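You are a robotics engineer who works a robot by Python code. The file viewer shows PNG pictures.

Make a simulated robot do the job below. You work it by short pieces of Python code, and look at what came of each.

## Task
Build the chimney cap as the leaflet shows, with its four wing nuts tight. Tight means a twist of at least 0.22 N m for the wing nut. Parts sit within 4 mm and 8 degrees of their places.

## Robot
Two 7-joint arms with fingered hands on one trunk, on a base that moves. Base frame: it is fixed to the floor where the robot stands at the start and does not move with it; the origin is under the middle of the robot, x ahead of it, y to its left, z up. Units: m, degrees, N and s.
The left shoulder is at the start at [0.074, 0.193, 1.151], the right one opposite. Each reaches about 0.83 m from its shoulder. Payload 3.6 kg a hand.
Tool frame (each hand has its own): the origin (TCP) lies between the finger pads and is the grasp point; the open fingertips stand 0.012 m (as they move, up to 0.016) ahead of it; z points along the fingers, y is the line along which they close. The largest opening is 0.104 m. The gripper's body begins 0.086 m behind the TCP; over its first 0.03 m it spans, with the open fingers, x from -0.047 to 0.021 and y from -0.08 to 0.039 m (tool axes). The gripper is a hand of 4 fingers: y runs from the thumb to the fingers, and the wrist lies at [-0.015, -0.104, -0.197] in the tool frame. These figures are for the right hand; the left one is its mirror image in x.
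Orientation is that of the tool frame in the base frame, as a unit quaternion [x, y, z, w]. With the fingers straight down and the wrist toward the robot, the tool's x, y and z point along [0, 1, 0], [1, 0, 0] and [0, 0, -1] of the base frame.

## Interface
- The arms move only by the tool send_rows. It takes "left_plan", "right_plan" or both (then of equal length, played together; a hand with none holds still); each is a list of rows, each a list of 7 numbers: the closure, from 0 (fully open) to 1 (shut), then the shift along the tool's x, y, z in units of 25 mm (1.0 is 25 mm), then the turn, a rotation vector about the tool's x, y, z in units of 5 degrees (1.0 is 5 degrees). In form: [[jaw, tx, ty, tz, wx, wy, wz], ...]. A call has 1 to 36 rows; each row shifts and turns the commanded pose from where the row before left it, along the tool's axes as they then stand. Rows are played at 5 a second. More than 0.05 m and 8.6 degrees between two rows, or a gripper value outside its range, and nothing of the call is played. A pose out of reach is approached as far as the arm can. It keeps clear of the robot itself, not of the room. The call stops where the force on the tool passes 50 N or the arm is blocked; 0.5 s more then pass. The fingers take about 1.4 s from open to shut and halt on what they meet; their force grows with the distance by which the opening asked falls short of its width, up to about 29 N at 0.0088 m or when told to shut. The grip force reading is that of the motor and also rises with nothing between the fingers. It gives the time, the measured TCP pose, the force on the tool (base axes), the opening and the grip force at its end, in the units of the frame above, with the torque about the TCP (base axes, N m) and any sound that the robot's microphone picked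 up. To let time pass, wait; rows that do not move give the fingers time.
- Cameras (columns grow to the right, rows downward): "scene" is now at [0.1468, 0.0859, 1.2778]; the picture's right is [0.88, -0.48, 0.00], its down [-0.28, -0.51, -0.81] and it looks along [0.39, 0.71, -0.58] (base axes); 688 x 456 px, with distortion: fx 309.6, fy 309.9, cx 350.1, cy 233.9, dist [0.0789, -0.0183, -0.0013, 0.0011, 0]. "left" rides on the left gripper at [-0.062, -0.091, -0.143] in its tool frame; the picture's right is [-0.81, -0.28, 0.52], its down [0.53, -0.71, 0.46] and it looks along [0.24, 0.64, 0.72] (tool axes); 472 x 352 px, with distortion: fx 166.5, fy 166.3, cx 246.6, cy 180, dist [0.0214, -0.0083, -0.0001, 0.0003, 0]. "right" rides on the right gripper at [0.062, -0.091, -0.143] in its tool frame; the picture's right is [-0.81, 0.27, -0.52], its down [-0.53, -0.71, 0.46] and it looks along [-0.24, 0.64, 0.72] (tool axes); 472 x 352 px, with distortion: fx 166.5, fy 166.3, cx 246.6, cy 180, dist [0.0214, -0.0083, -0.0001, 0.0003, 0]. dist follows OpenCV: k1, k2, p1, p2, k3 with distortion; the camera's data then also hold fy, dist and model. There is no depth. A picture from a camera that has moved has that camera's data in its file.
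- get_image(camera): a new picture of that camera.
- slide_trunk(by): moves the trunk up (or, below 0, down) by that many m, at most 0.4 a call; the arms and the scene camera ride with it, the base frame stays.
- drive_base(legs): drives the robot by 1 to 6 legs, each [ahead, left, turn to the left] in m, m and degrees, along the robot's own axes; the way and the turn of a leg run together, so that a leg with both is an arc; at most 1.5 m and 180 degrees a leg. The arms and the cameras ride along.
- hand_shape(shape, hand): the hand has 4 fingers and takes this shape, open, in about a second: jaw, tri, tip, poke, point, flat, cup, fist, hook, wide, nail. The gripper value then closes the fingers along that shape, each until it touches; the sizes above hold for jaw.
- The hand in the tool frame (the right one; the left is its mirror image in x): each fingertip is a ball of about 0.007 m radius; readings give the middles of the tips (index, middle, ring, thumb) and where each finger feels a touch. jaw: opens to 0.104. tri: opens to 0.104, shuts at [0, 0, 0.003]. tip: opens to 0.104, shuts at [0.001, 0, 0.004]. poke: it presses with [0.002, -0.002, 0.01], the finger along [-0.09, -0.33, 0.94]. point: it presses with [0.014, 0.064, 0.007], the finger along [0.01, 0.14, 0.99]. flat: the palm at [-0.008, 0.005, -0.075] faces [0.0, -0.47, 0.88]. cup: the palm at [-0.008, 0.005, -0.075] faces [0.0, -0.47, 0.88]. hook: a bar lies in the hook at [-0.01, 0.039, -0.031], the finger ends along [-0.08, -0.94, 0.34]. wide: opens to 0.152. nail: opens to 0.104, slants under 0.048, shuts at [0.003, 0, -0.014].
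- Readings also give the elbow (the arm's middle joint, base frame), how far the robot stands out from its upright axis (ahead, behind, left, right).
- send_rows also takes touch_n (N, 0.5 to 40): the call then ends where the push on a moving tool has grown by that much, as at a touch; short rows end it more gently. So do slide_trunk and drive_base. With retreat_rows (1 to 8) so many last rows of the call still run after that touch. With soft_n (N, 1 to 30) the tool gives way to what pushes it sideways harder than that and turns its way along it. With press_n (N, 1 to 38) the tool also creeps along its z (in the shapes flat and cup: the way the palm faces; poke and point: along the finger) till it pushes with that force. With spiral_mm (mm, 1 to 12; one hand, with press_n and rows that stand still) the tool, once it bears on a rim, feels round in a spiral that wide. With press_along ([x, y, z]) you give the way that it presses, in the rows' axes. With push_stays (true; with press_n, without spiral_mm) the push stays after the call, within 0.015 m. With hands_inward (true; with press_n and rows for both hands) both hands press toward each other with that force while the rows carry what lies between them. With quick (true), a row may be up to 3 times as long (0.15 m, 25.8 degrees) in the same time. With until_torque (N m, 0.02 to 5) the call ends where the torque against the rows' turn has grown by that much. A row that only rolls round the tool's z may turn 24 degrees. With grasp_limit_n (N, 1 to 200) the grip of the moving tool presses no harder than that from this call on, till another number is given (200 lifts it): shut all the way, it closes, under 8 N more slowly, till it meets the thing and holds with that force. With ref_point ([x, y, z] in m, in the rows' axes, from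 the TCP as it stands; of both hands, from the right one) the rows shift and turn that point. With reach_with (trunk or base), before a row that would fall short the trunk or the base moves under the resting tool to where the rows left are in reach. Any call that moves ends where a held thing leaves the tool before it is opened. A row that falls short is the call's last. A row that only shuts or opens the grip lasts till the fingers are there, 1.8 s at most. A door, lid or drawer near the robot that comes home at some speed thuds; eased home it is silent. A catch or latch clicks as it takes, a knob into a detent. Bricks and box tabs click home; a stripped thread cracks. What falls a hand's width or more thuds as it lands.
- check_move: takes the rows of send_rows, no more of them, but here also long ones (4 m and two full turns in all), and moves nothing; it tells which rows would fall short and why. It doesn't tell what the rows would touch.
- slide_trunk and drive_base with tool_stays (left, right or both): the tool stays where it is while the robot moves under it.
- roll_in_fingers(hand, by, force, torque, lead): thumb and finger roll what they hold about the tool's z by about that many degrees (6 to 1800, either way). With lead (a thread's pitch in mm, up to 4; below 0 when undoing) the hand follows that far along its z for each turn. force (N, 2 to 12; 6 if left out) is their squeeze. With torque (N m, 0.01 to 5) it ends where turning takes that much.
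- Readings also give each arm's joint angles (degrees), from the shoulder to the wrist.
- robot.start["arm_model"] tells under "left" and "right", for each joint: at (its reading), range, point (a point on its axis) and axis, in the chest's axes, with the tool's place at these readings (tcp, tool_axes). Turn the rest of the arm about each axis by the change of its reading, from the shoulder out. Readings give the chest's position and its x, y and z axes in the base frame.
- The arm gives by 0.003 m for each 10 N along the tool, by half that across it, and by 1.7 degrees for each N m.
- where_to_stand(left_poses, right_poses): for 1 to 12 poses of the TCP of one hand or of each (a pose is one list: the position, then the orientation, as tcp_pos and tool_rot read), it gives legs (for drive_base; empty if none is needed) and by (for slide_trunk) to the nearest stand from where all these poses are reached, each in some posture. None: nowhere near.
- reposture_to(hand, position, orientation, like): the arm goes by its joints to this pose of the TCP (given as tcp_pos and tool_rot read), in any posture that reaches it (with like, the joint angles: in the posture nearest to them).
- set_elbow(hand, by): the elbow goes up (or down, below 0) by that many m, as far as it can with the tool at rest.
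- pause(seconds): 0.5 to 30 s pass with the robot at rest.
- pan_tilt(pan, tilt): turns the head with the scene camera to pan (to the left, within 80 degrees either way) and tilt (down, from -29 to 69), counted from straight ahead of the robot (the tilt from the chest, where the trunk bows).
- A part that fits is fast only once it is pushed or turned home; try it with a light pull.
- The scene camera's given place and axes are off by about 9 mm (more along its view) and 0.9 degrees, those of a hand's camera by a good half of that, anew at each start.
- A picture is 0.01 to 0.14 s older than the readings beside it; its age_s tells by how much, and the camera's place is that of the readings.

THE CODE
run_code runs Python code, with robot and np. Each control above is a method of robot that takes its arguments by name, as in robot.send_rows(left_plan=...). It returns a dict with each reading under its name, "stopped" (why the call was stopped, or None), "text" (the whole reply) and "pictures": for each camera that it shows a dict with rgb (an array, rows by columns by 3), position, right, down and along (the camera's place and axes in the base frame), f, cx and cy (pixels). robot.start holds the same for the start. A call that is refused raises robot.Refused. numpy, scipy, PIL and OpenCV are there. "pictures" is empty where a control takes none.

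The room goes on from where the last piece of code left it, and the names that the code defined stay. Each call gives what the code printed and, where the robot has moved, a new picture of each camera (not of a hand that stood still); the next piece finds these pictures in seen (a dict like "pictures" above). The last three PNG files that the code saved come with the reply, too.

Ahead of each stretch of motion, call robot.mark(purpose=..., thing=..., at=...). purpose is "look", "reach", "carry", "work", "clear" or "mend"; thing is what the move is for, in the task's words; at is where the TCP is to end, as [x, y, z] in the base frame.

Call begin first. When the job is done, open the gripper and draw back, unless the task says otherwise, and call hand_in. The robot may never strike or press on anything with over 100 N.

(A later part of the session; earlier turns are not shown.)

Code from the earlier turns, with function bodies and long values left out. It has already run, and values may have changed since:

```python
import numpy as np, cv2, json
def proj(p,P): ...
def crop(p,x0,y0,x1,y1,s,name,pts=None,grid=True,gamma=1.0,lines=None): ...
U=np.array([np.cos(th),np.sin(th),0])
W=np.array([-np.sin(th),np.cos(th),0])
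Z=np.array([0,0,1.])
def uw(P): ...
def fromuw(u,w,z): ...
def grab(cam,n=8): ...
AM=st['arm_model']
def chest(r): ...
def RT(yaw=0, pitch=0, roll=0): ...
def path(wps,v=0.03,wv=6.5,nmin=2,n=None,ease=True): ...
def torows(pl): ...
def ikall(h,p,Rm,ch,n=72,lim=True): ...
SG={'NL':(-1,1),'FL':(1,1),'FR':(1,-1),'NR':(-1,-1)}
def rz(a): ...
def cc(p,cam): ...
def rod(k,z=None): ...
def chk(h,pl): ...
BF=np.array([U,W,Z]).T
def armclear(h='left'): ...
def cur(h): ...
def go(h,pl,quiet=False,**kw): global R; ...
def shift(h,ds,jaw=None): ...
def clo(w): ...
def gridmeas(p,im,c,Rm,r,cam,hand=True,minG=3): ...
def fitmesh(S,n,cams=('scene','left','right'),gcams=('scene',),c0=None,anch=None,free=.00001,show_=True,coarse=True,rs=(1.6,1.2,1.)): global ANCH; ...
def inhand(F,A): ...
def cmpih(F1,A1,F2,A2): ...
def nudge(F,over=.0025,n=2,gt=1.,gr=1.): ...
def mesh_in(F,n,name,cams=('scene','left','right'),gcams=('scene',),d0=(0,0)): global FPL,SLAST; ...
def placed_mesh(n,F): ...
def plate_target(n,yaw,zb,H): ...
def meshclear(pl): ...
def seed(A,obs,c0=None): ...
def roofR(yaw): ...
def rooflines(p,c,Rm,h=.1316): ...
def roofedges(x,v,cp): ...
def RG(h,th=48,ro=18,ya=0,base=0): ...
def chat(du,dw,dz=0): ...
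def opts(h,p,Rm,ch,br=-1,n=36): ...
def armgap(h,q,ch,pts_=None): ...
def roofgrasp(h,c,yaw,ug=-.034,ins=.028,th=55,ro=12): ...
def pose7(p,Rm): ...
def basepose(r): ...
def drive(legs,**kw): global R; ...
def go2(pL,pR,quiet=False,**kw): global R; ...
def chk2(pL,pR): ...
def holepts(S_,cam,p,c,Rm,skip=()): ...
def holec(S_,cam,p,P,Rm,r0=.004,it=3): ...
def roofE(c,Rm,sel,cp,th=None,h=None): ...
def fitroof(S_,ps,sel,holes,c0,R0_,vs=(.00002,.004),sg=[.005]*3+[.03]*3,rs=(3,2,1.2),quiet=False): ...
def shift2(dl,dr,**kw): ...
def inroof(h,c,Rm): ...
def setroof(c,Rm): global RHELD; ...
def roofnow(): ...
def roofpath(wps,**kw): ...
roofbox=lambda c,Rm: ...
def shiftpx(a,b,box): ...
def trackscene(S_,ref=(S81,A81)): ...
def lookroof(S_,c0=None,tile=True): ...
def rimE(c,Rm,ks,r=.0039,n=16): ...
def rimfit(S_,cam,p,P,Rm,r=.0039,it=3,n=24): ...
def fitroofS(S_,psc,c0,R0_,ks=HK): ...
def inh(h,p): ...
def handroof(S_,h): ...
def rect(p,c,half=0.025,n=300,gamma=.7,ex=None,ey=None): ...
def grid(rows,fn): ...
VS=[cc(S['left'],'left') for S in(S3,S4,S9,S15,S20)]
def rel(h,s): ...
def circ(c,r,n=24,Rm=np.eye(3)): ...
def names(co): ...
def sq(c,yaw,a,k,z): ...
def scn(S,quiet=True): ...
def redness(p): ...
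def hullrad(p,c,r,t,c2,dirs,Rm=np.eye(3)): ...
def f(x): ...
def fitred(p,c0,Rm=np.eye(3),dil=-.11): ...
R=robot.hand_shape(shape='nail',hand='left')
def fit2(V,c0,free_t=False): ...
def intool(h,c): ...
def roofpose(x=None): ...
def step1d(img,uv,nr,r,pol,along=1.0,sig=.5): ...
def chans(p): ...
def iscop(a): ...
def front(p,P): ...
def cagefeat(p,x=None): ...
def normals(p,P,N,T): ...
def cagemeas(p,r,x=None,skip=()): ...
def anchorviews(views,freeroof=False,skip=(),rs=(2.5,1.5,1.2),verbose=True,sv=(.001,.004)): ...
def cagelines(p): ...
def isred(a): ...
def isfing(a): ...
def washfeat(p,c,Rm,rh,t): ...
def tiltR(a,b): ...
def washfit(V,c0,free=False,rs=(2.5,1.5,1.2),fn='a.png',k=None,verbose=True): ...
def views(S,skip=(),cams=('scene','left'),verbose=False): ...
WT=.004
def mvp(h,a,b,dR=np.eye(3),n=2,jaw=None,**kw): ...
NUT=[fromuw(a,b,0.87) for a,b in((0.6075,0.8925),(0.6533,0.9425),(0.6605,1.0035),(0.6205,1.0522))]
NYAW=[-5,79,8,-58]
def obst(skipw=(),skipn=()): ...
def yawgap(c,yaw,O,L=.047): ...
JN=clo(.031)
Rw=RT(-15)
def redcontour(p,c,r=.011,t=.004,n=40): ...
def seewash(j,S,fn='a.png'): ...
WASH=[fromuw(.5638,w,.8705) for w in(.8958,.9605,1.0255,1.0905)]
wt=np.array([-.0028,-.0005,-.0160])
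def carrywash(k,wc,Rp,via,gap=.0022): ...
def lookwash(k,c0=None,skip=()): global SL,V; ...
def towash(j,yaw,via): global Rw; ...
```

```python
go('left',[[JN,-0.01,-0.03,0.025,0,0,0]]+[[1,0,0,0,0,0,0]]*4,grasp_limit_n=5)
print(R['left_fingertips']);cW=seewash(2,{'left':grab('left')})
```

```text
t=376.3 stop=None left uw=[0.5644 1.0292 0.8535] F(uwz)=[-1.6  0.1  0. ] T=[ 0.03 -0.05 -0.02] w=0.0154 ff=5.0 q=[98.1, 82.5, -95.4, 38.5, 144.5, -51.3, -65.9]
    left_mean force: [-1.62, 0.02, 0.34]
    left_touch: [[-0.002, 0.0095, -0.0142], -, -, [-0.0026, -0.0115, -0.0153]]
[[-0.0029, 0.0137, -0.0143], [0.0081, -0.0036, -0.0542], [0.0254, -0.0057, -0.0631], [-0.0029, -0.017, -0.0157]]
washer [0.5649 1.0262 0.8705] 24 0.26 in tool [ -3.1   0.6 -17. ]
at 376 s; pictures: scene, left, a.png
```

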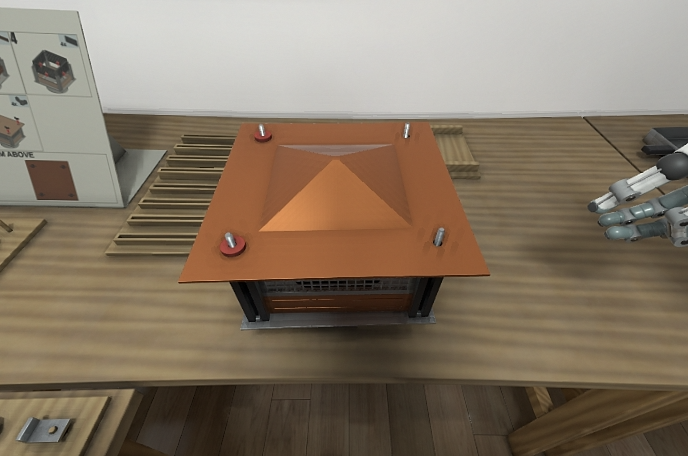

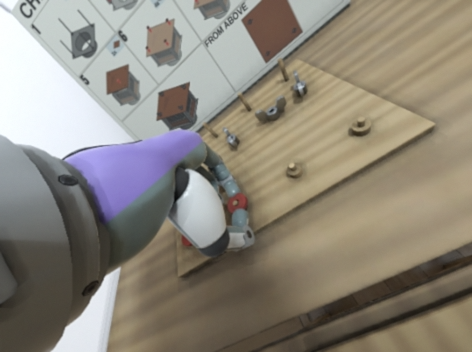

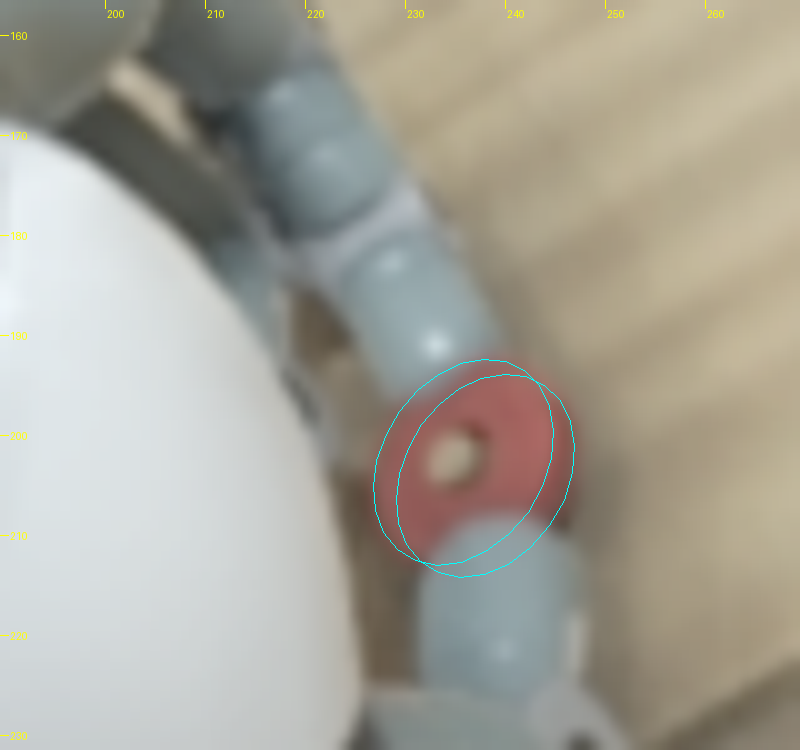

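```python
robot.mark(purpose='carry',thing='red washer',at=[float(x) for x in rod('NR',1.045)])
go('left',shift('left',[(-.0008,0,.003),(0,0,.005),(0,0,.008)]));print(R['left_fingertips'])
if R['stopped'] is None and R['left_width']>.013:
    wc=np.array([-.0028,-.0008,-.0132]);Rp=RT(-115)
    carrywash('NR',wc,Rp,[(fromuw(.562,.98,.93),RT(-8),1),(fromuw(.54,.72,1.05),RT(-48),1),(fromuw(.52,.45,1.085),RT(-88),1)],gap=.002)
    cb,Rm=lookwash('NR')
```

```text
t=377.3 stop=None left uw=[0.5672 1.0295 0.8695] F(uwz)=[-0.4 -0.3  0. ] T=[-0.01  0.   -0.01] w=0.0154 ff=5.2 q=[100.9, 84.1, -94.4, 40.8, 139.8, -52.4, -62.7]
    left_touch: [[-0.0016, 0.0087, -0.014], -, -, [-0.0024, -0.0115, -0.0149]]
[[-0.0029, 0.0137, -0.0143], [0.0076, -0.0031, -0.0573], [0.0248, -0.0053, -0.0642], [-0.0029, -0.017, -0.0157]]
31 every row is in reach
left fingertips at the last pose, as now bent (base frame): [[0.417, 0.395, 1.059], [0.43, 0.41, 1.102], [0.448, 0.41, 1.109], [0.421, 0.425, 1.06]]
t=384.0 stop=None left uw=[0.5291 0.2549 1.0449] F(uwz)=[-0.3  0.7 -0.6] T=[ 0.01 -0.01  0.02] w=0.0159 ff=5.2 q=[120.6, 22.6, -74.9, 104.1, 114.4, -73.1, -32.4]
    left_touch: [[-0.0028, 0.0095, -0.0141], -, -, [-0.0027, -0.0115, -0.0149]]
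[[-0.0029, 0.0137, -0.0143], [0.0076, -0.0031, -0.0573], [0.0248, -0.0053, -0.0642], [-0.0023, -0.0167, -0.0162]]
   scene far:-0.04±0.07(13) bot:0.12±0.08(9) near:0.01±0.04(9) hole:-0.03±0.41(16)
   left far:-0.02±0.18(10) bot:0.08±0.19(6) near:-0.03±0.00(2) hole:-0.16±0.06(18)
   tilt [ 3.3 -0.4] hole r, t [3.28 4.05] dil [0.13 0.06] sd [0.14 0.14 0.19 1.   1.03]
washer underside - rod tip [ 0.29 -1.01  4.11] in tool [ -1.4   0.4 -14. ]
at 384 s; pictures: scene, left, a.png
```

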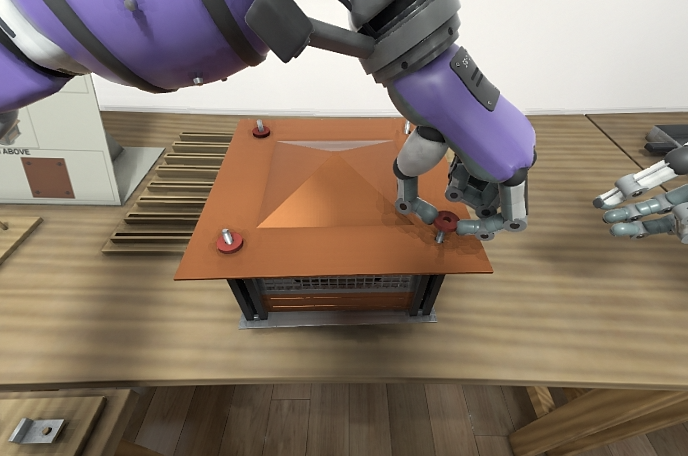

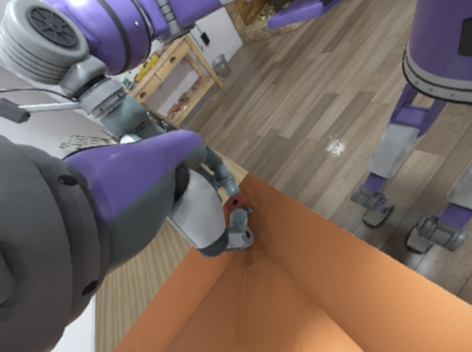

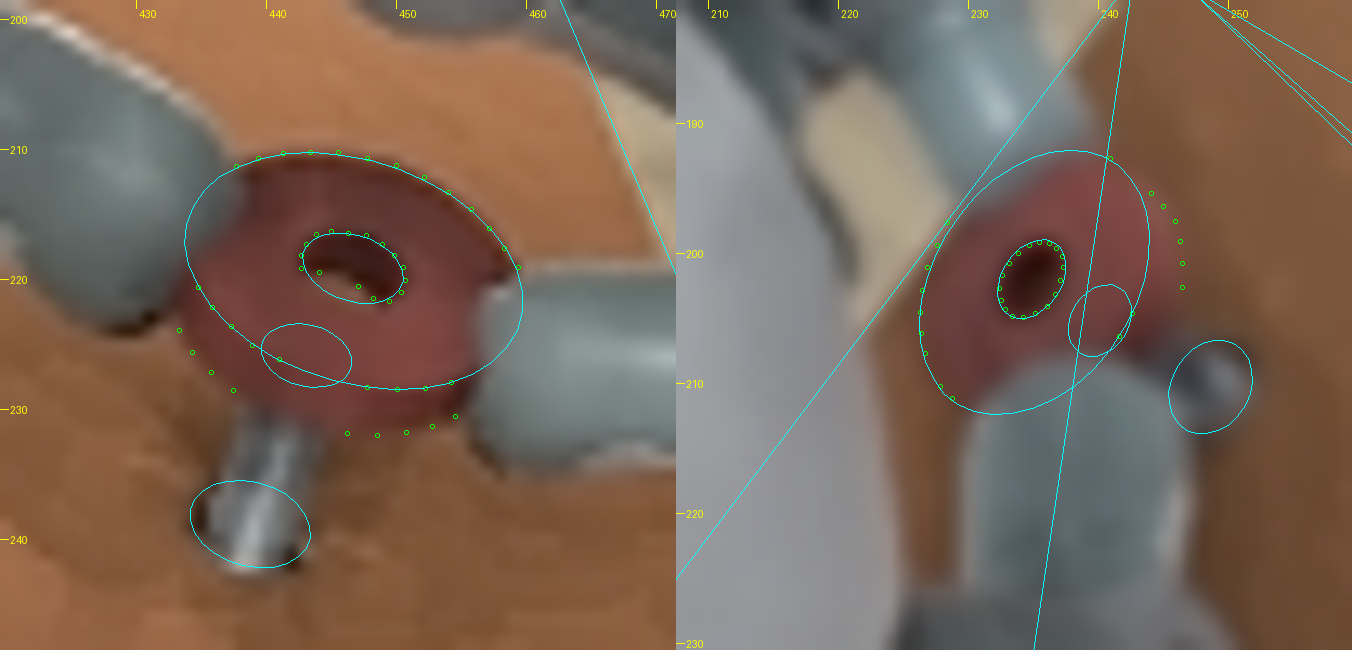

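```python
mvp('left',cb,rod('NR')+Z*.001,n=2)
cb,Rm=lookwash('NR',rod('NR')+Z*(.001+WT))
e=BF.T@(cb-rod('NR'))
def dipwash(k,e,depth):
    go('left',shift('left',[(-e[0]*.7,-e[1]*.7,-.001),(0,0,-.0015),(0,0,-.0015),(0,0,-(depth-.004)/2),(0,0,-(depth-.004)/2)]),touch_n=2)
    return lookwash(k,skip=(k,))
if np.hypot(*e[:2])<.0007: cb,Rm=dipwash('NR',e,e[2]+.008)
```

```text
t=384.7 stop=None left uw=[0.5294 0.2552 1.0421] F(uwz)=[-0.1 -0.3 -0.5] T=[-0.02  0.04 -0.02] w=0.0159 ff=4.8 q=[120.2, 22.9, -75.0, 104.5, 114.0, -72.9, -32.5]
    left_touch: [[-0.0014, 0.0085, -0.0146], -, -, [-0.0025, -0.0115, -0.0153]]
   scene far:-0.09±0.10(13) bot:0.24±0.11(7) near:0.00±0.20(6) hole:0.01±0.46(18)
   left far:0.05±0.22(9) bot:0.04±0.15(6) near:0.07±0.00(1) hole:-0.20±0.12(18)
   tilt [ 3.5 -0.6] hole r, t [3.28 4.06] dil [0.09 0.16] sd [0.15 0.14 0.2  1.23 1.19]
washer underside - rod tip [0.29 0.12 0.49] in tool [ -2.1  -0.2 -13.2]
t=386.2 stop=None left uw=[0.5289 0.2562 1.0334] F(uwz)=[-0.4  0.6 -0.5] T=[-0.02 -0.03  0.01] w=0.0159 ff=5.3 q=[119.2, 23.2, -75.4, 105.2, 113.1, -72.3, -32.6]
    left_touch: [[-0.0018, 0.0095, -0.0137], -, -, [-0.0021, -0.0107, -0.0151]]
   scene far:0.08±0.13(11) bot:0.02±0.27(10) near:-0.21±0.09(11) hole:0.29±0.31(10)
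   left far:0.01±0.10(8) bot:0.09±0.16(8) near:-0.06±0.05(2) hole:0.04±0.08(4)
   tilt [ 2.7 -1.3] hole r, t [4.17 4.02] dil [0.3  0.19] sd [0.19 0.16 0.26 1.26 1.24]
washer underside - rod tip [-0.46  0.49 -8.27] in tool [ -2.    0.5 -13.1]
at 386 s; pictures: scene, left, a.png
```

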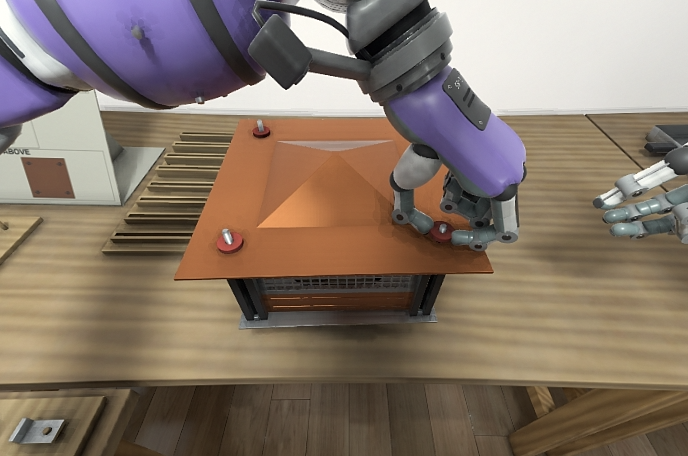

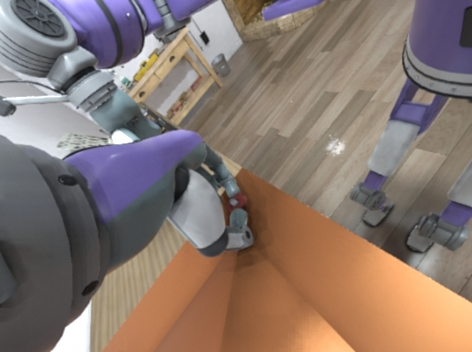

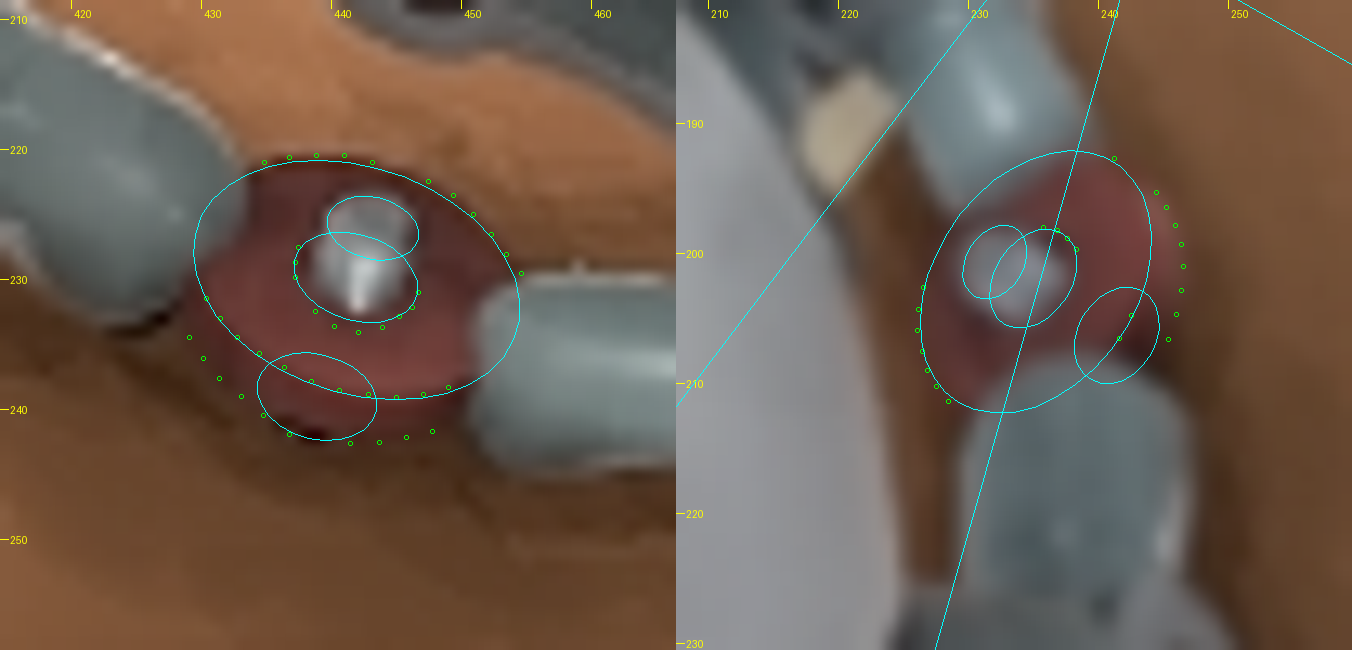

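```python
cW=towash(3,45,[(fromuw(.52,.45,1.085),RT(-80),JN),(fromuw(.545,.72,1.05),RT(-25),JN),(fromuw(.562,.97,.965),RT(28),JN)])
```

```text
33 every row is in reach
t=394.7 stop=None left uw=[0.5626 1.0932 0.8551] F(uwz)=[-0.3 -0.9 -0.2] T=[0.01 0.02 0.04] w=0.0317 ff=0.0 q=[98.9, 84.5, -91.8, 46.5, 98.6, -36.0, 8.6]
[[-0.0022, 0.0232, -0.0123], [0.0083, -0.0039, -0.048], [0.0255, -0.007, -0.0558], [-0.0008, -0.024, -0.0148]]
washer [0.5638 1.0925 0.8705] 30 0.44 in tool [ -1.3   0.3 -15.4]
at 395 s; pictures: scene, left, a.png
```

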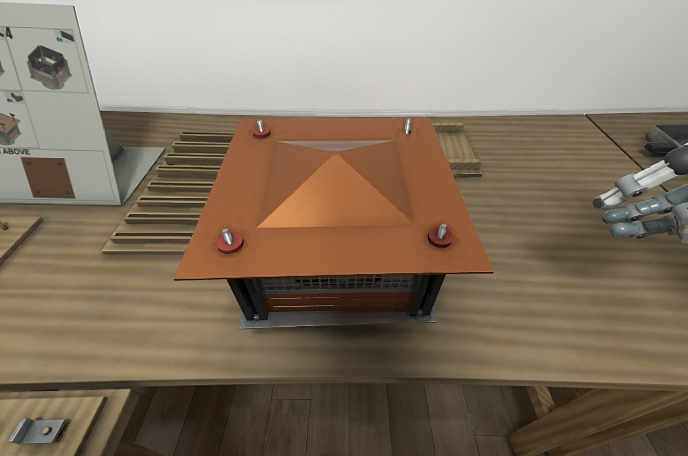

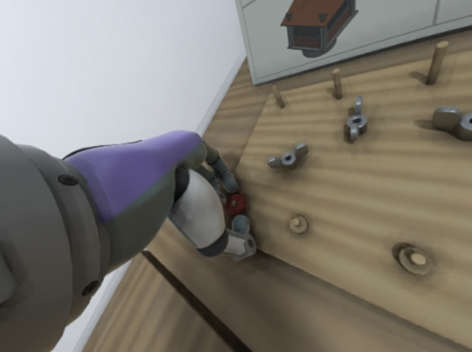

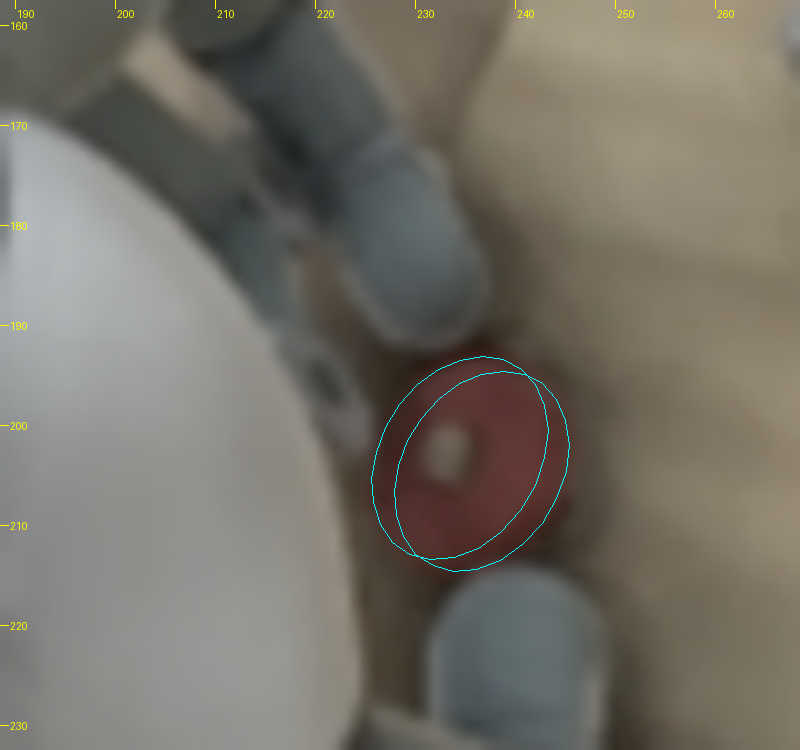

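```python
S100={'left':grab('left',16)}
go('left',[[JN,0.05,0.0,0.04,0,0,0]]+[[1,0,0,0,0,0,0]]*4,grasp_limit_n=5)
print(R['left_fingertips']);cW=seewash(3,{'left':grab('left')})
crop(cc(S100['left'],'left'),255,80,472,190,7,'b.png',gamma=.7);
```

```text
t=396.7 stop=None left uw=[0.5626 1.0941 0.8543] F(uwz)=[-0.6 -1.1  0. ] T=[0.02 0.02 0.02] w=0.016 ff=5.4 q=[98.7, 84.3, -91.8, 46.0, 99.2, -35.8, 8.1]
    left_mean force: [-0.26, -0.92, 0.22]
    left_touch: [[-0.0023, 0.0105, -0.014], -, -, [-0.0034, -0.0107, -0.0149]]
[[-0.0035, 0.0151, -0.0138], [0.0078, -0.0037, -0.0563], [0.0252, -0.0053, -0.0629], [-0.003, -0.0173, -0.0153]]
washer [0.5651 1.0929 0.8705] 24 0.24 in tool [ -2.6   1.  -16.2]
at 397 s; pictures: scene, left, a.png, b.png
```

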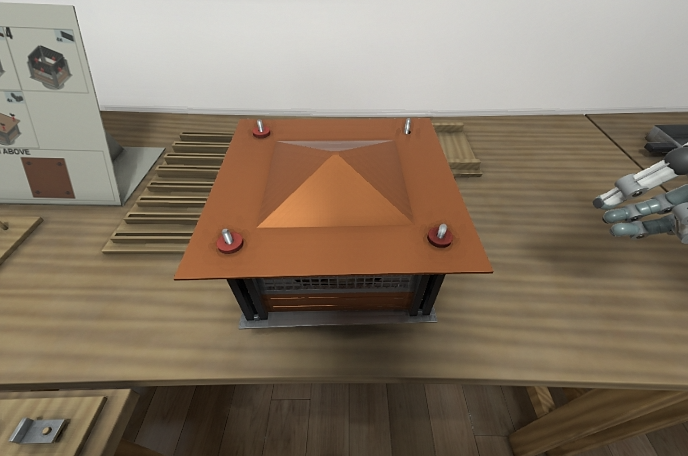

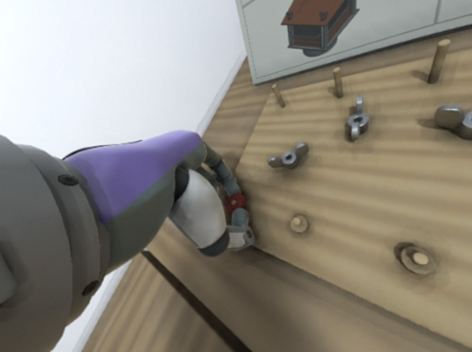

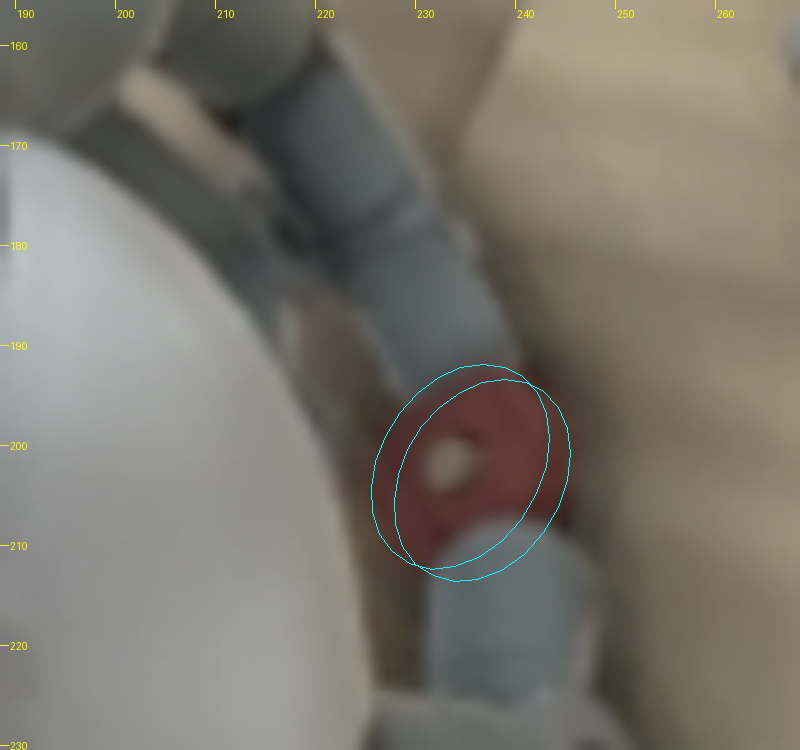

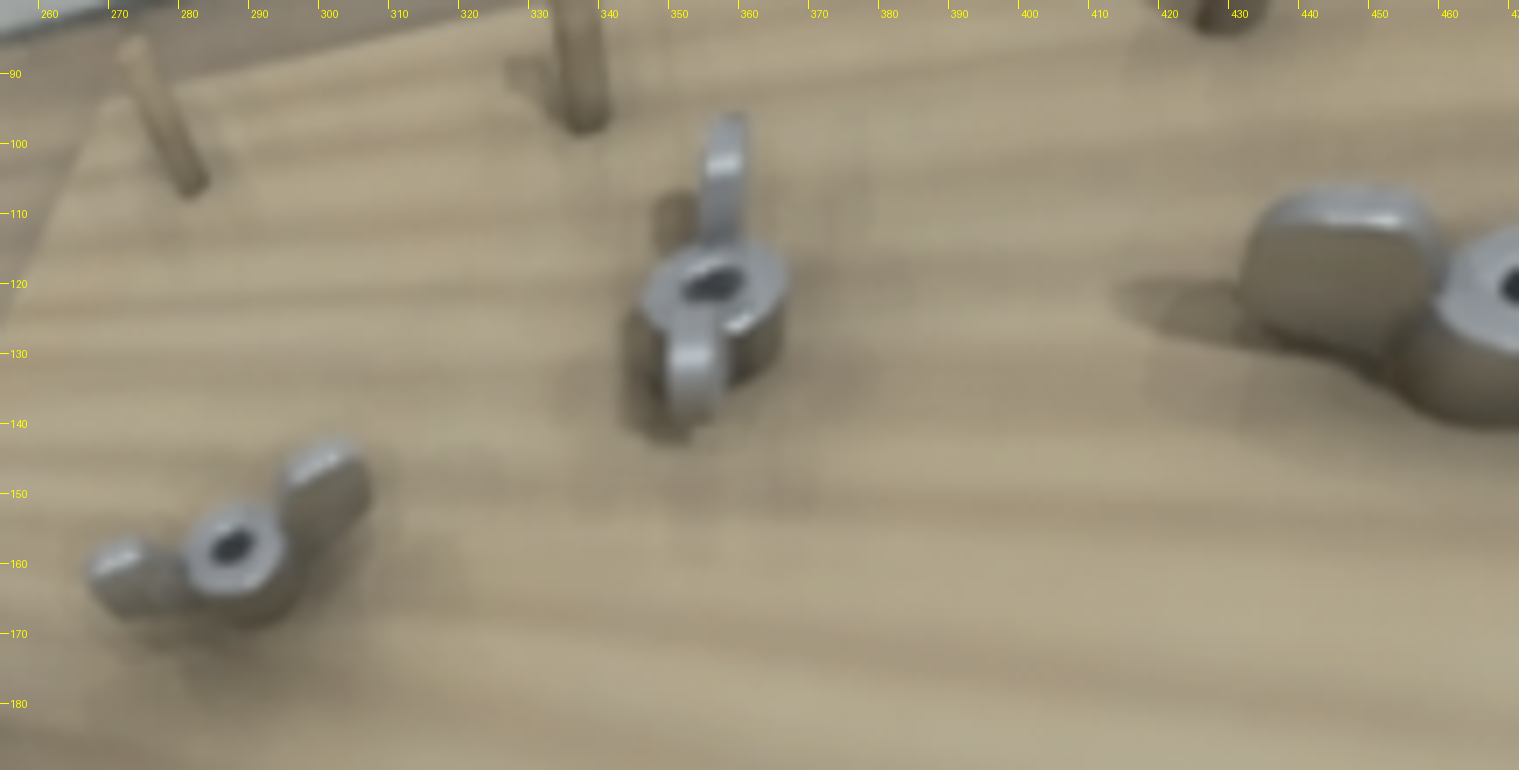

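```python
robot.mark(purpose='carry',thing='red washer',at=[float(x) for x in rod('FR',1.045)])
go('left',shift('left',[(-.0003,-.0005,.003),(0,0,.005),(0,0,.008)]));print(R['left_fingertips'])
if R['stopped'] is None and R['left_width']>.013:
    wc=np.array([-.002,.0003,-.0136]);Rp=RT(-98)
    carrywash('FR',wc,Rp,[(fromuw(.567,1.04,.94),RT(36),1),(fromuw(.61,.72,1.06),RT(-25),1),(fromuw(.68,.45,1.09),RT(-75),1)],gap=.002)
    armclear()
    cb,Rm=lookwash('FR')
```

```text
t=397.7 stop=None left uw=[0.5623 1.095  0.8699] F(uwz)=[ 0.2  1.  -0.4] T=[-0.02 -0.02 -0.02] w=0.016 ff=4.8 q=[100.6, 85.6, -90.3, 47.6, 96.0, -38.4, 9.2]
    left_touch: [[-0.0015, 0.0099, -0.0134], -, -, [-0.0041, -0.011, -0.0159]]
[[-0.0035, 0.0151, -0.0138], [0.0085, -0.0031, -0.0571], [0.0248, -0.0053, -0.0638], [-0.003, -0.0173, -0.0153]]
34 every row is in reach
left fingertips at the last pose, as now bent (base frame): [[0.598, 0.46, 1.057], [0.606, 0.48, 1.101], [0.622, 0.485, 1.108], [0.593, 0.492, 1.059]]
t=404.9 stop=None left uw=[0.7187 0.2616 1.0437] F(uwz)=[-0.2 -0.2  0.2] T=[-0.02  0.05  0.02] w=0.0154 ff=3.7 q=[120.0, 10.4, -73.2, 57.7, 109.9, -80.4, -49.7]
    left_touch: [[-0.0015, 0.0088, -0.0146], -, -, [-0.0036, -0.012, -0.0143]]
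[[-0.0032, 0.0132, -0.0147], [0.0075, -0.003, -0.0538], [0.0252, -0.0053, -0.062], [-0.0025, -0.0185, -0.0144]]
   elbow [0.536 0.549 1.17 ] wrist [0.747 0.364 1.24 ] axis-to-rod {'NL': 0.153, 'FL': 0.164, 'FR': 0.212, 'NR': 0.275}
   scene bot:0.05±0.07(7) near:-0.01±0.10(11) hole:0.09±0.10(18)
   left far:-0.03±0.19(11) bot:0.05±0.09(6) near:-0.12±0.05(2) hole:-0.15±0.10(18)
   tilt [-0.8 -1. ] hole r, t [3.23 4.02] dil [ 0.08 -0.02] sd [0.16 0.17 0.19 1.52 1.26]
washer underside - rod tip [-0.51 -0.09  1.05] in tool [ -2.3  -1.6 -12.1]
at 405 s; pictures: scene, left, a.png
```

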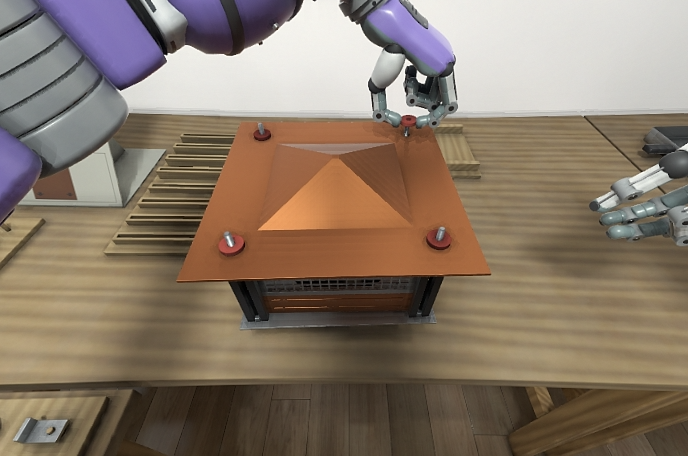

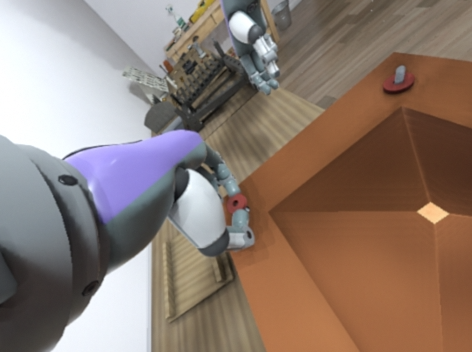

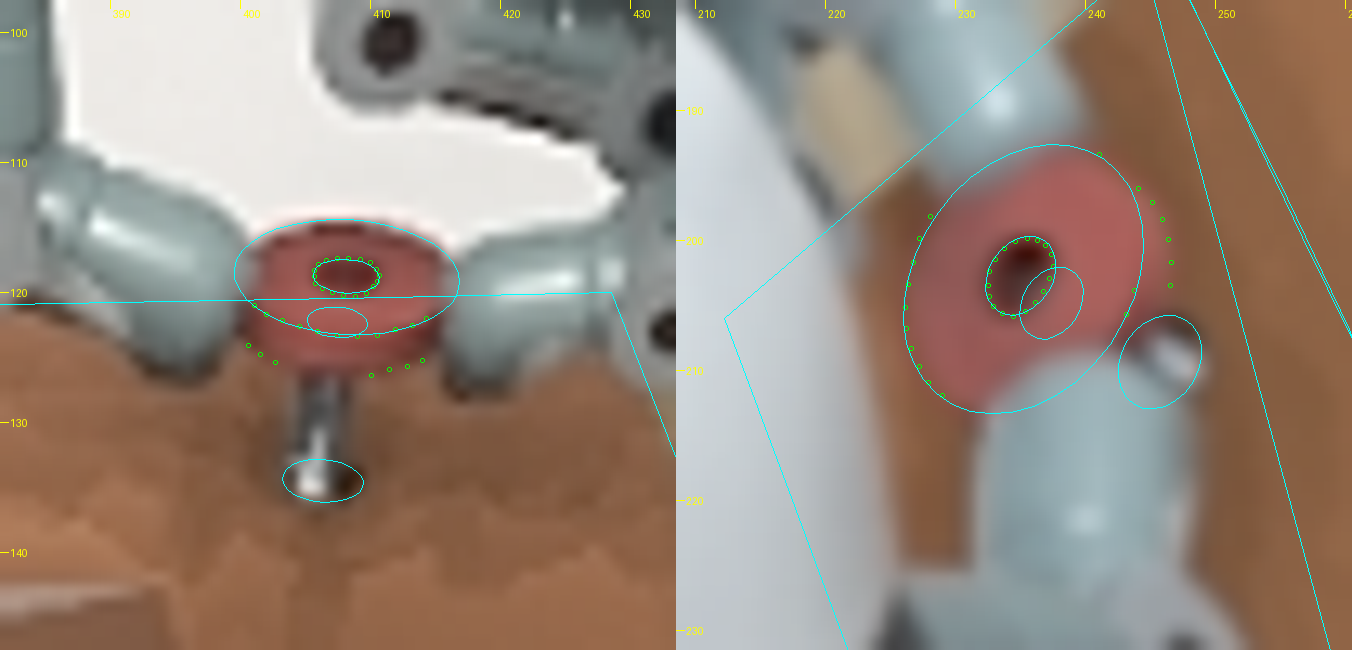

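```python
e=BF.T@(cb-rod('FR'));cb,Rm=dipwash('FR',e,e[2]+.008)
```

```text
t=406.2 stop=None left uw=[0.7176 0.2625 1.0348] F(uwz)=[-0.3 -0.3  0.7] T=[-0.01 -0.02  0.02] w=0.0154 ff=2.9 q=[119.1, 10.8, -73.3, 58.5, 109.4, -79.7, -49.7]
    left_touch: [[-0.0021, 0.0094, -0.0138], -, -, [-0.0042, -0.0122, -0.0153]]
   scene far:0.12±0.14(7) bot:-0.05±0.12(4) near:-0.05±0.12(11) hole:0.45±0.35(12)
   left far:0.02±0.26(10) bot:0.07±0.25(9) near:-0.37±0.05(4) hole:0.06±0.30(7)
   tilt [-1.4  0.1] hole r, t [4.   4.01] dil [0.15 0.08] sd [0.19 0.22 0.24 1.41 1.31]
washer underside - rod tip [-1.02  0.09 -7.09] in tool [ -1.7  -1.  -12.9]
at 406 s; pictures: scene, left, a.png
```

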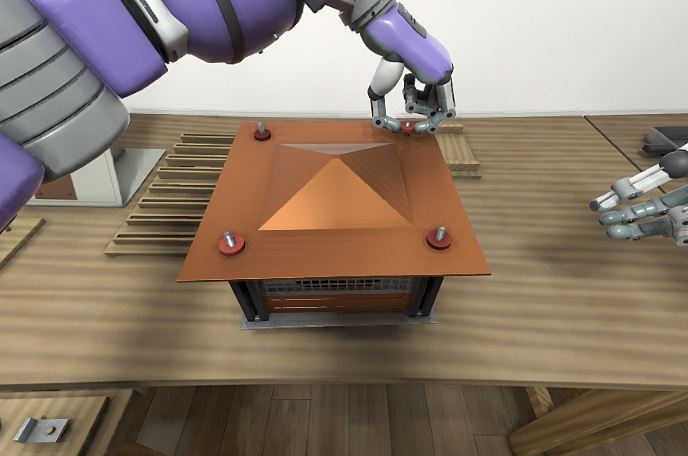

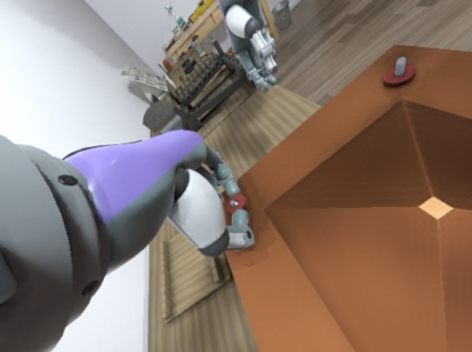

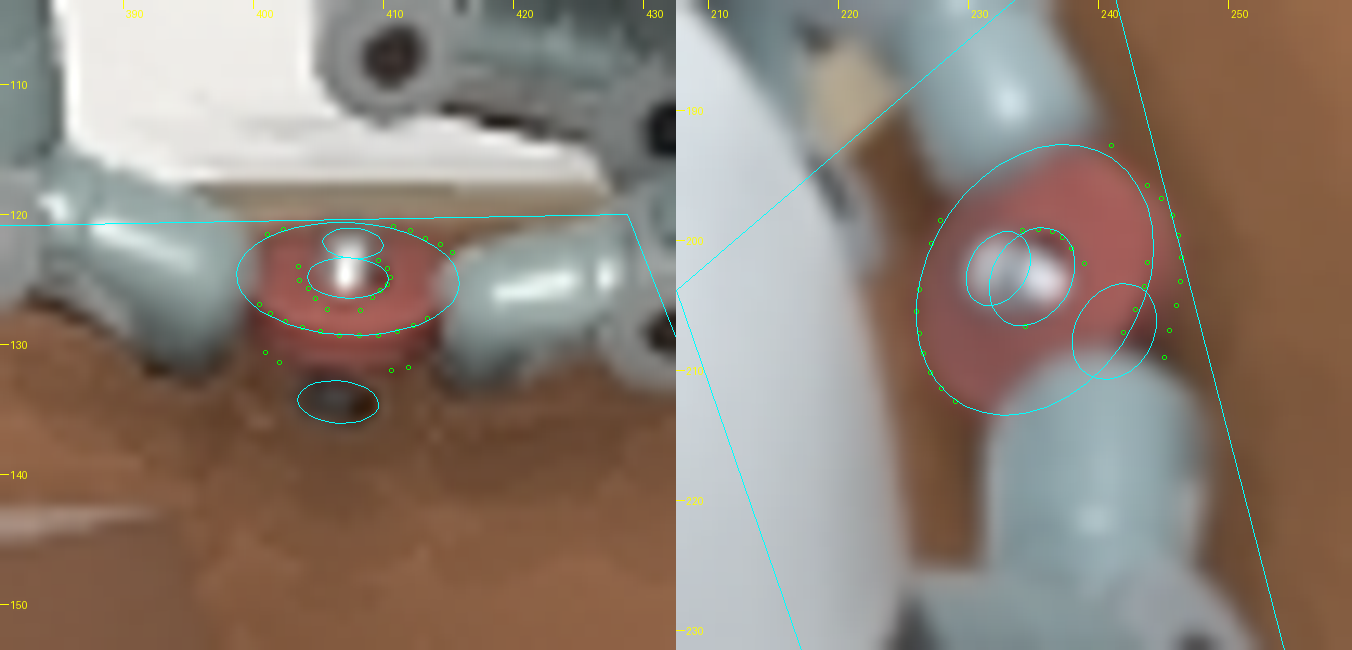

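```python
p100=cc(S100['left'],'left');print(uw(p100['position']))
def wdir(a): return BF@np.r_[rz(a)@np.array([1,0]),0]
ims=[]
for p,j in((p100,1),(p100,3),(VS[1],0),(VS[0],0),(VS[2],2),(VS[3],2)):
    d=wdir(NYAW[j]);n=np.cross(Z,d);n*=np.sign((p['position']-NUT[j])@n)
    ims.append(rect(p,NUT[j]+n*.002,half=.025,n=480,ex=d,ey=-Z))
grid([ims[:3],ims[3:]],'a.png')
grid([[rect(p100,c,n=360) for c in NUT[1:]]+[rect(VS[4],NUT[2],n=360)]],'b.png')
```

```text
[0.542  0.9785 0.9992]
at 406 s; pictures: a.png, b.png
```

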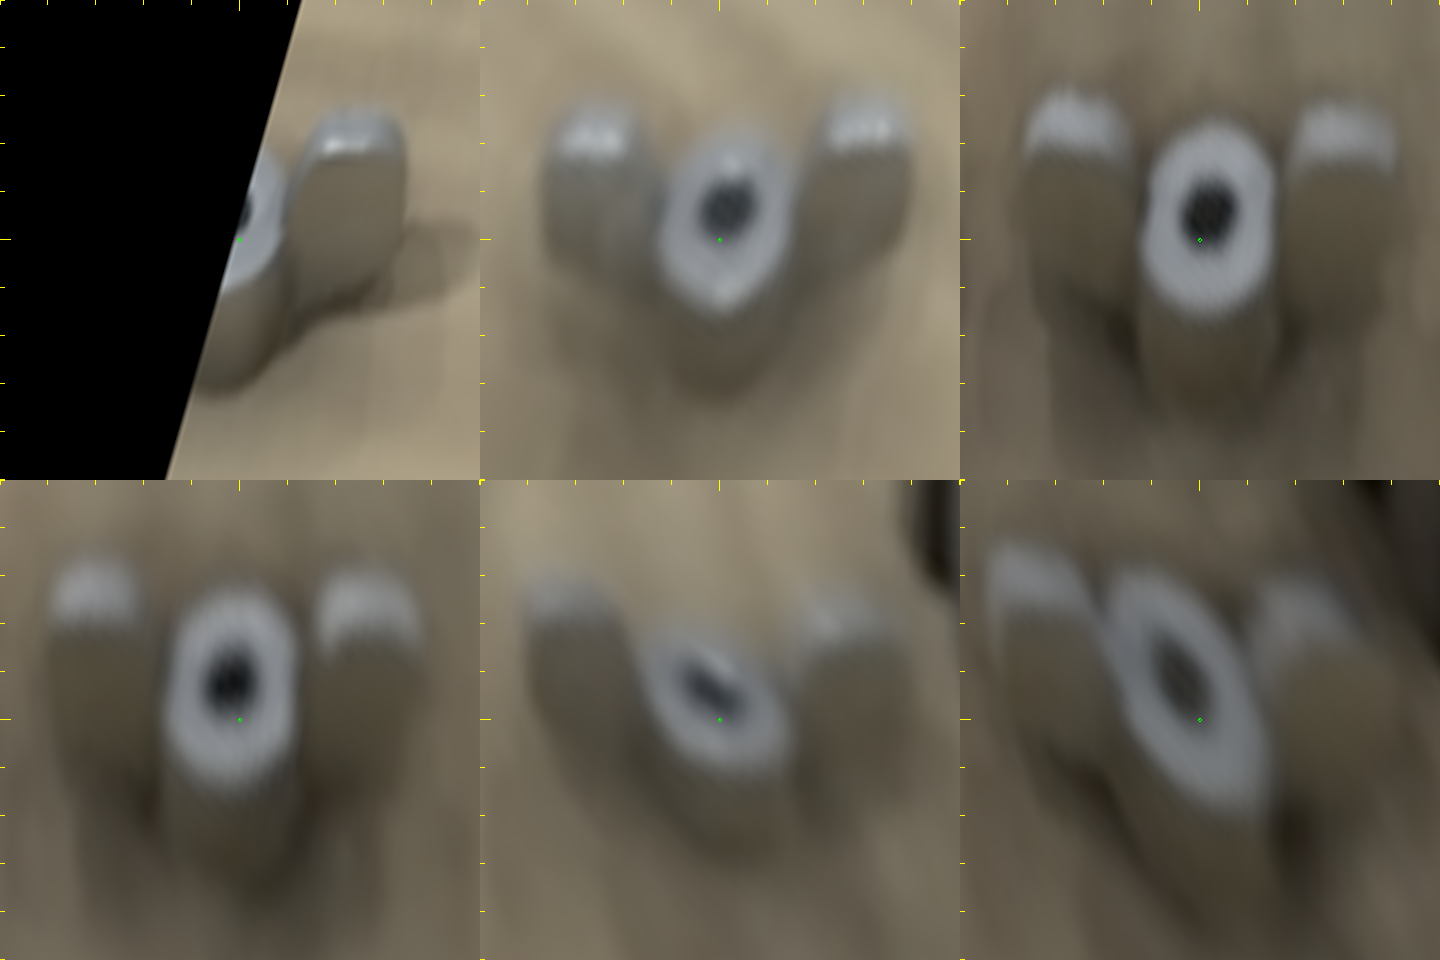

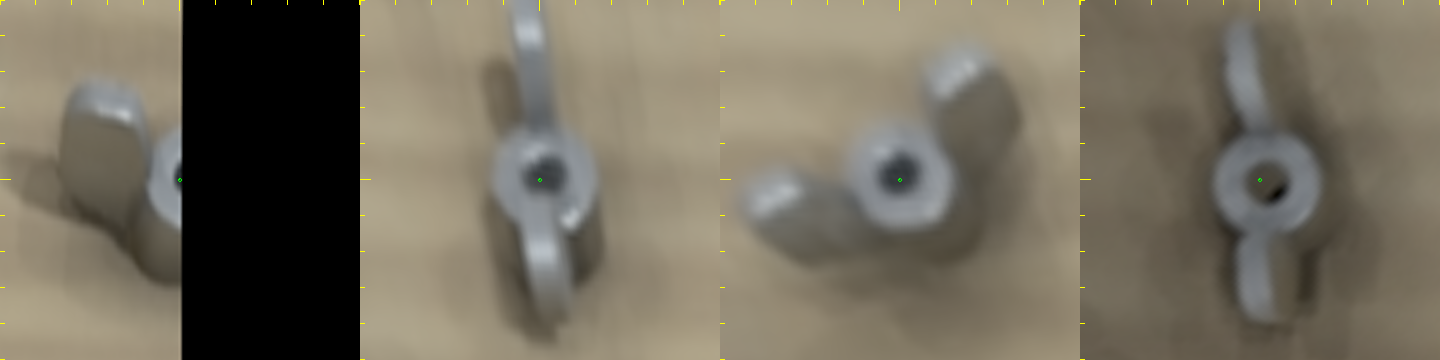

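```python
ch=chest(R);print(uw(ch[0]),AM['left']['range'])
def yawmap(k,z,ch,h='left',ys=range(120,-221,-20)):
    o=[]
    for y in ys:
        Q,EL=ikall(h,rod(k,z),RT(y),ch,72)
        ok=(Q[:,5]<-15)&(EL[:,2]>1.12)&(Q[:,2]<0) if len(Q) else []
        if len(Q) and ok.any():
            Qk=Q[ok];i=np.argmin(abs(EL[ok][:,2]-1.22));o.append(f"{y}:{ok.sum()}({Qk[i,3]:.0f},{Qk[i,4]:.0f},{Qk[i,5]:.0f},{Qk[i,6]:.0f})")
        else: o.append(f"{y}:-")
    print(k,' '.join(o))
for z in(1.0485,):
    for k in SG: yawmap(k,z,ch)
print('back 5 cm')
for k in SG: yawmap(k,1.0485,(ch[0]-U*.05,ch[1]))
```

```text
[0.2037 0.3317 1.166 ] [[-66.0, 170.0], [-23.0, 147.0], [-147.0, 147.0], [2.0, 144.0], [-164.0, 164.0], [-115.0, 115.0], [-172.0, 172.0]]
NL 120:5(111,128,-112,-158) 100:1(117,119,-114,-172) 80:4(125,112,-109,172) 60:5(133,101,-113,158) 40:6(140,90,-113,141) 20:- 0:- -20:- -40:7(144,87,-66,42) -60:7(137,102,-57,11) -80:7(130,118,-58,-19) -100:9(122,129,-66,-43) -120:11(115,138,-74,-65) -140:13(109,139,-87,-79) -160:13(105,140,-97,-94) -180:13(103,137,-108,-105) -200:10(103,136,-112,-122) -220:8(106,132,-114,-140)
FL 120:5(55,118,-114,157) 100:8(69,100,-115,149) 80:10(82,86,-114,136) 60:13(93,71,-115,121) 40:13(101,66,-106,104) 20:15(107,65,-94,87) 0:13(109,70,-78,68) -20:13(107,78,-66,44) -40:14(101,95,-56,14) -60:14(93,111,-60,-17) -80:14(82,125,-68,-45) -100:14(69,137,-79,-70) -120:16(55,138,-95,-89) -140:10(41,140,-109,-111) -160:- -180:- -200:- -220:-
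FR 120:- 100:- 80:3(33,90,-115,127) 60:13(56,72,-114,120) 40:18(72,66,-108,108) 20:21(82,65,-98,95) 0:20(89,66,-86,79) -20:19(91,71,-73,59) -40:19(89,80,-64,34) -60:17(82,99,-58,3) -80:16(71,117,-62,-29) -100:18(56,132,-73,-58) -120:23(32,146,-91,-85) -140:- -160:- -180:- -200:- -220:-
NR 120:6(76,133,-114,-157) 100:2(82,145,-99,171) 80:5(90,121,-108,170) 60:7(99,105,-113,161) 40:8(109,92,-113,147) 20:9(117,79,-115,130) 0:11(124,71,-109,111) -20:13(128,69,-95,91) -40:13(129,72,-80,69) -60:14(126,81,-64,44) -80:14(120,97,-56,13) -100:14(111,115,-57,-18) -120:13(102,126,-67,-44) -140:13(93,135,-77,-66) -160:14(84,138,-90,-84) -180:13(77,138,-102,-100) -200:11(73,134,-113,-115) -220:9(73,137,-114,-138)
back 5 cm
NL 120:2(99,124,-112,-170) 100:3(107,122,-101,171) 80:6(115,104,-113,164) 60:6(123,94,-111,148) 40:7(131,81,-114,130) 20:8(136,73,-109,108) 0:10(139,72,-94,87) -20:8(138,77,-75,64) -40:8(134,87,-64,36) -60:8(127,103,-57,5) -80:9(119,119,-60,-25) -100:11(111,130,-69,-49) -120:12(103,138,-79,-70) -140:13(96,138,-92,-84) -160:13(91,138,-102,-100) -180:11(89,136,-111,-115) -200:10(90,133,-115,-133) -220:7(93,131,-113,-154)
FL 120:- 100:7(46,95,-114,134) 80:11(64,76,-114,125) 60:13(78,66,-110,111) 40:16(88,63,-101,97) 20:17(94,67,-86,81) 0:16(96,70,-74,61) -20:15(94,80,-64,36) -40:15(87,99,-56,5) -60:15(77,119,-59,-27) -80:15(63,133,-70,-56) -100:21(45,138,-88,-79) -120:- -140:- -160:- -180:- -200:- -220:-
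FR 120:- 100:- 80:- 60:14(29,79,-104,104) 40:22(54,65,-101,98) 20:23(68,63,-93,85) 0:21(75,66,-81,70) -20:21(77,73,-69,49) -40:19(74,88,-59,23) -60:19(65,109,-57,-10) -80:21(50,125,-66,-42) -100:- -120:- -140:- -160:- -180:- -200:- -220:-
NR 120:- 100:5(70,131,-109,171) 80:9(80,110,-115,164) 60:9(91,97,-115,152) 40:9(101,85,-113,137) 20:11(110,72,-113,119) 0:13(116,69,-102,102) -20:15(120,68,-88,83) -40:14(120,73,-75,60) -60:15(116,85,-61,34) -80:15(109,103,-56,2) -100:13(100,119,-60,-28) -120:14(90,129,-72,-52) -140:13(79,135,-84,-73) -160:14(69,137,-97,-91) -180:11(61,137,-108,-110) -200:7(57,142,-113,-133) -220:6(57,144,-114,-156)
at 406 s; pictures: none, as the robot has not moved
```

```python
NYAW=[-5,79,4,-58]
JQ=clo(.027)
nt=np.array([-.0026,-.0005,-.0175])   # middle of the hub's top face in the tool frame when pinched
Rw=RT(-11);p0,R0,_=cur('left');tg=NUT[1]-Rw@nt
pl=path([(p0,R0,JN),(p0+Z*.035+W*.003,R0,JN),(fromuw(.69,.45,1.09),RT(-78),JN),(fromuw(.655,.70,1.045),RT(-42),JN),(tg+Z*.06-W*.025,Rw,JQ),(tg+Z*.024,Rw,JQ)],v=.034)
print(len(pl));r=chk('left',pl)
if 'every row is in reach' in r['text']:
    robot.mark(purpose='clear',thing='red washer',at=[float(x) for x in pl[2][0]])
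    go('left',[[JN,0,0,0,0,0,0]],quiet=True)
    robot.mark(purpose='reach',thing='wing nut',at=[float(x) for x in tg])
    go('left',pl);print(R['left_fingertips'])
    S101={c:grab(c) for c in('scene','left')};p=cc(S101['left'],'left');uv=proj(p,NUT[1])
    crop(p,uv[0]-45,uv[1]-45,uv[0]+35,uv[1]+30,10,'a.png',lines=[proj(p,circ(NUT[1],.0074)),proj(p,circ(NUT[1],.003))],gamma=.7)
    grid([[rect(p,NUT[1],n=500)]],'b.png')
```

```text
26
   CHECK: every row is in reach
t=412.9 stop=None left uw=[0.6551 0.9446 0.8756] F(uwz)=[ 0.  -0.3  0.6] T=[-0.04  0.03  0.  ] w=0.0273 ff=0.0 q=[95.8, 77.0, -76.8, 49.1, 120.9, -53.1, -51.2]
[[-0.0022, 0.0206, -0.0131], [0.0079, -0.0042, -0.0469], [0.0255, -0.0072, -0.0555], [-0.0014, -0.0202, -0.0145]]
at 413 s; pictures: scene, left, a.png, b.png
```

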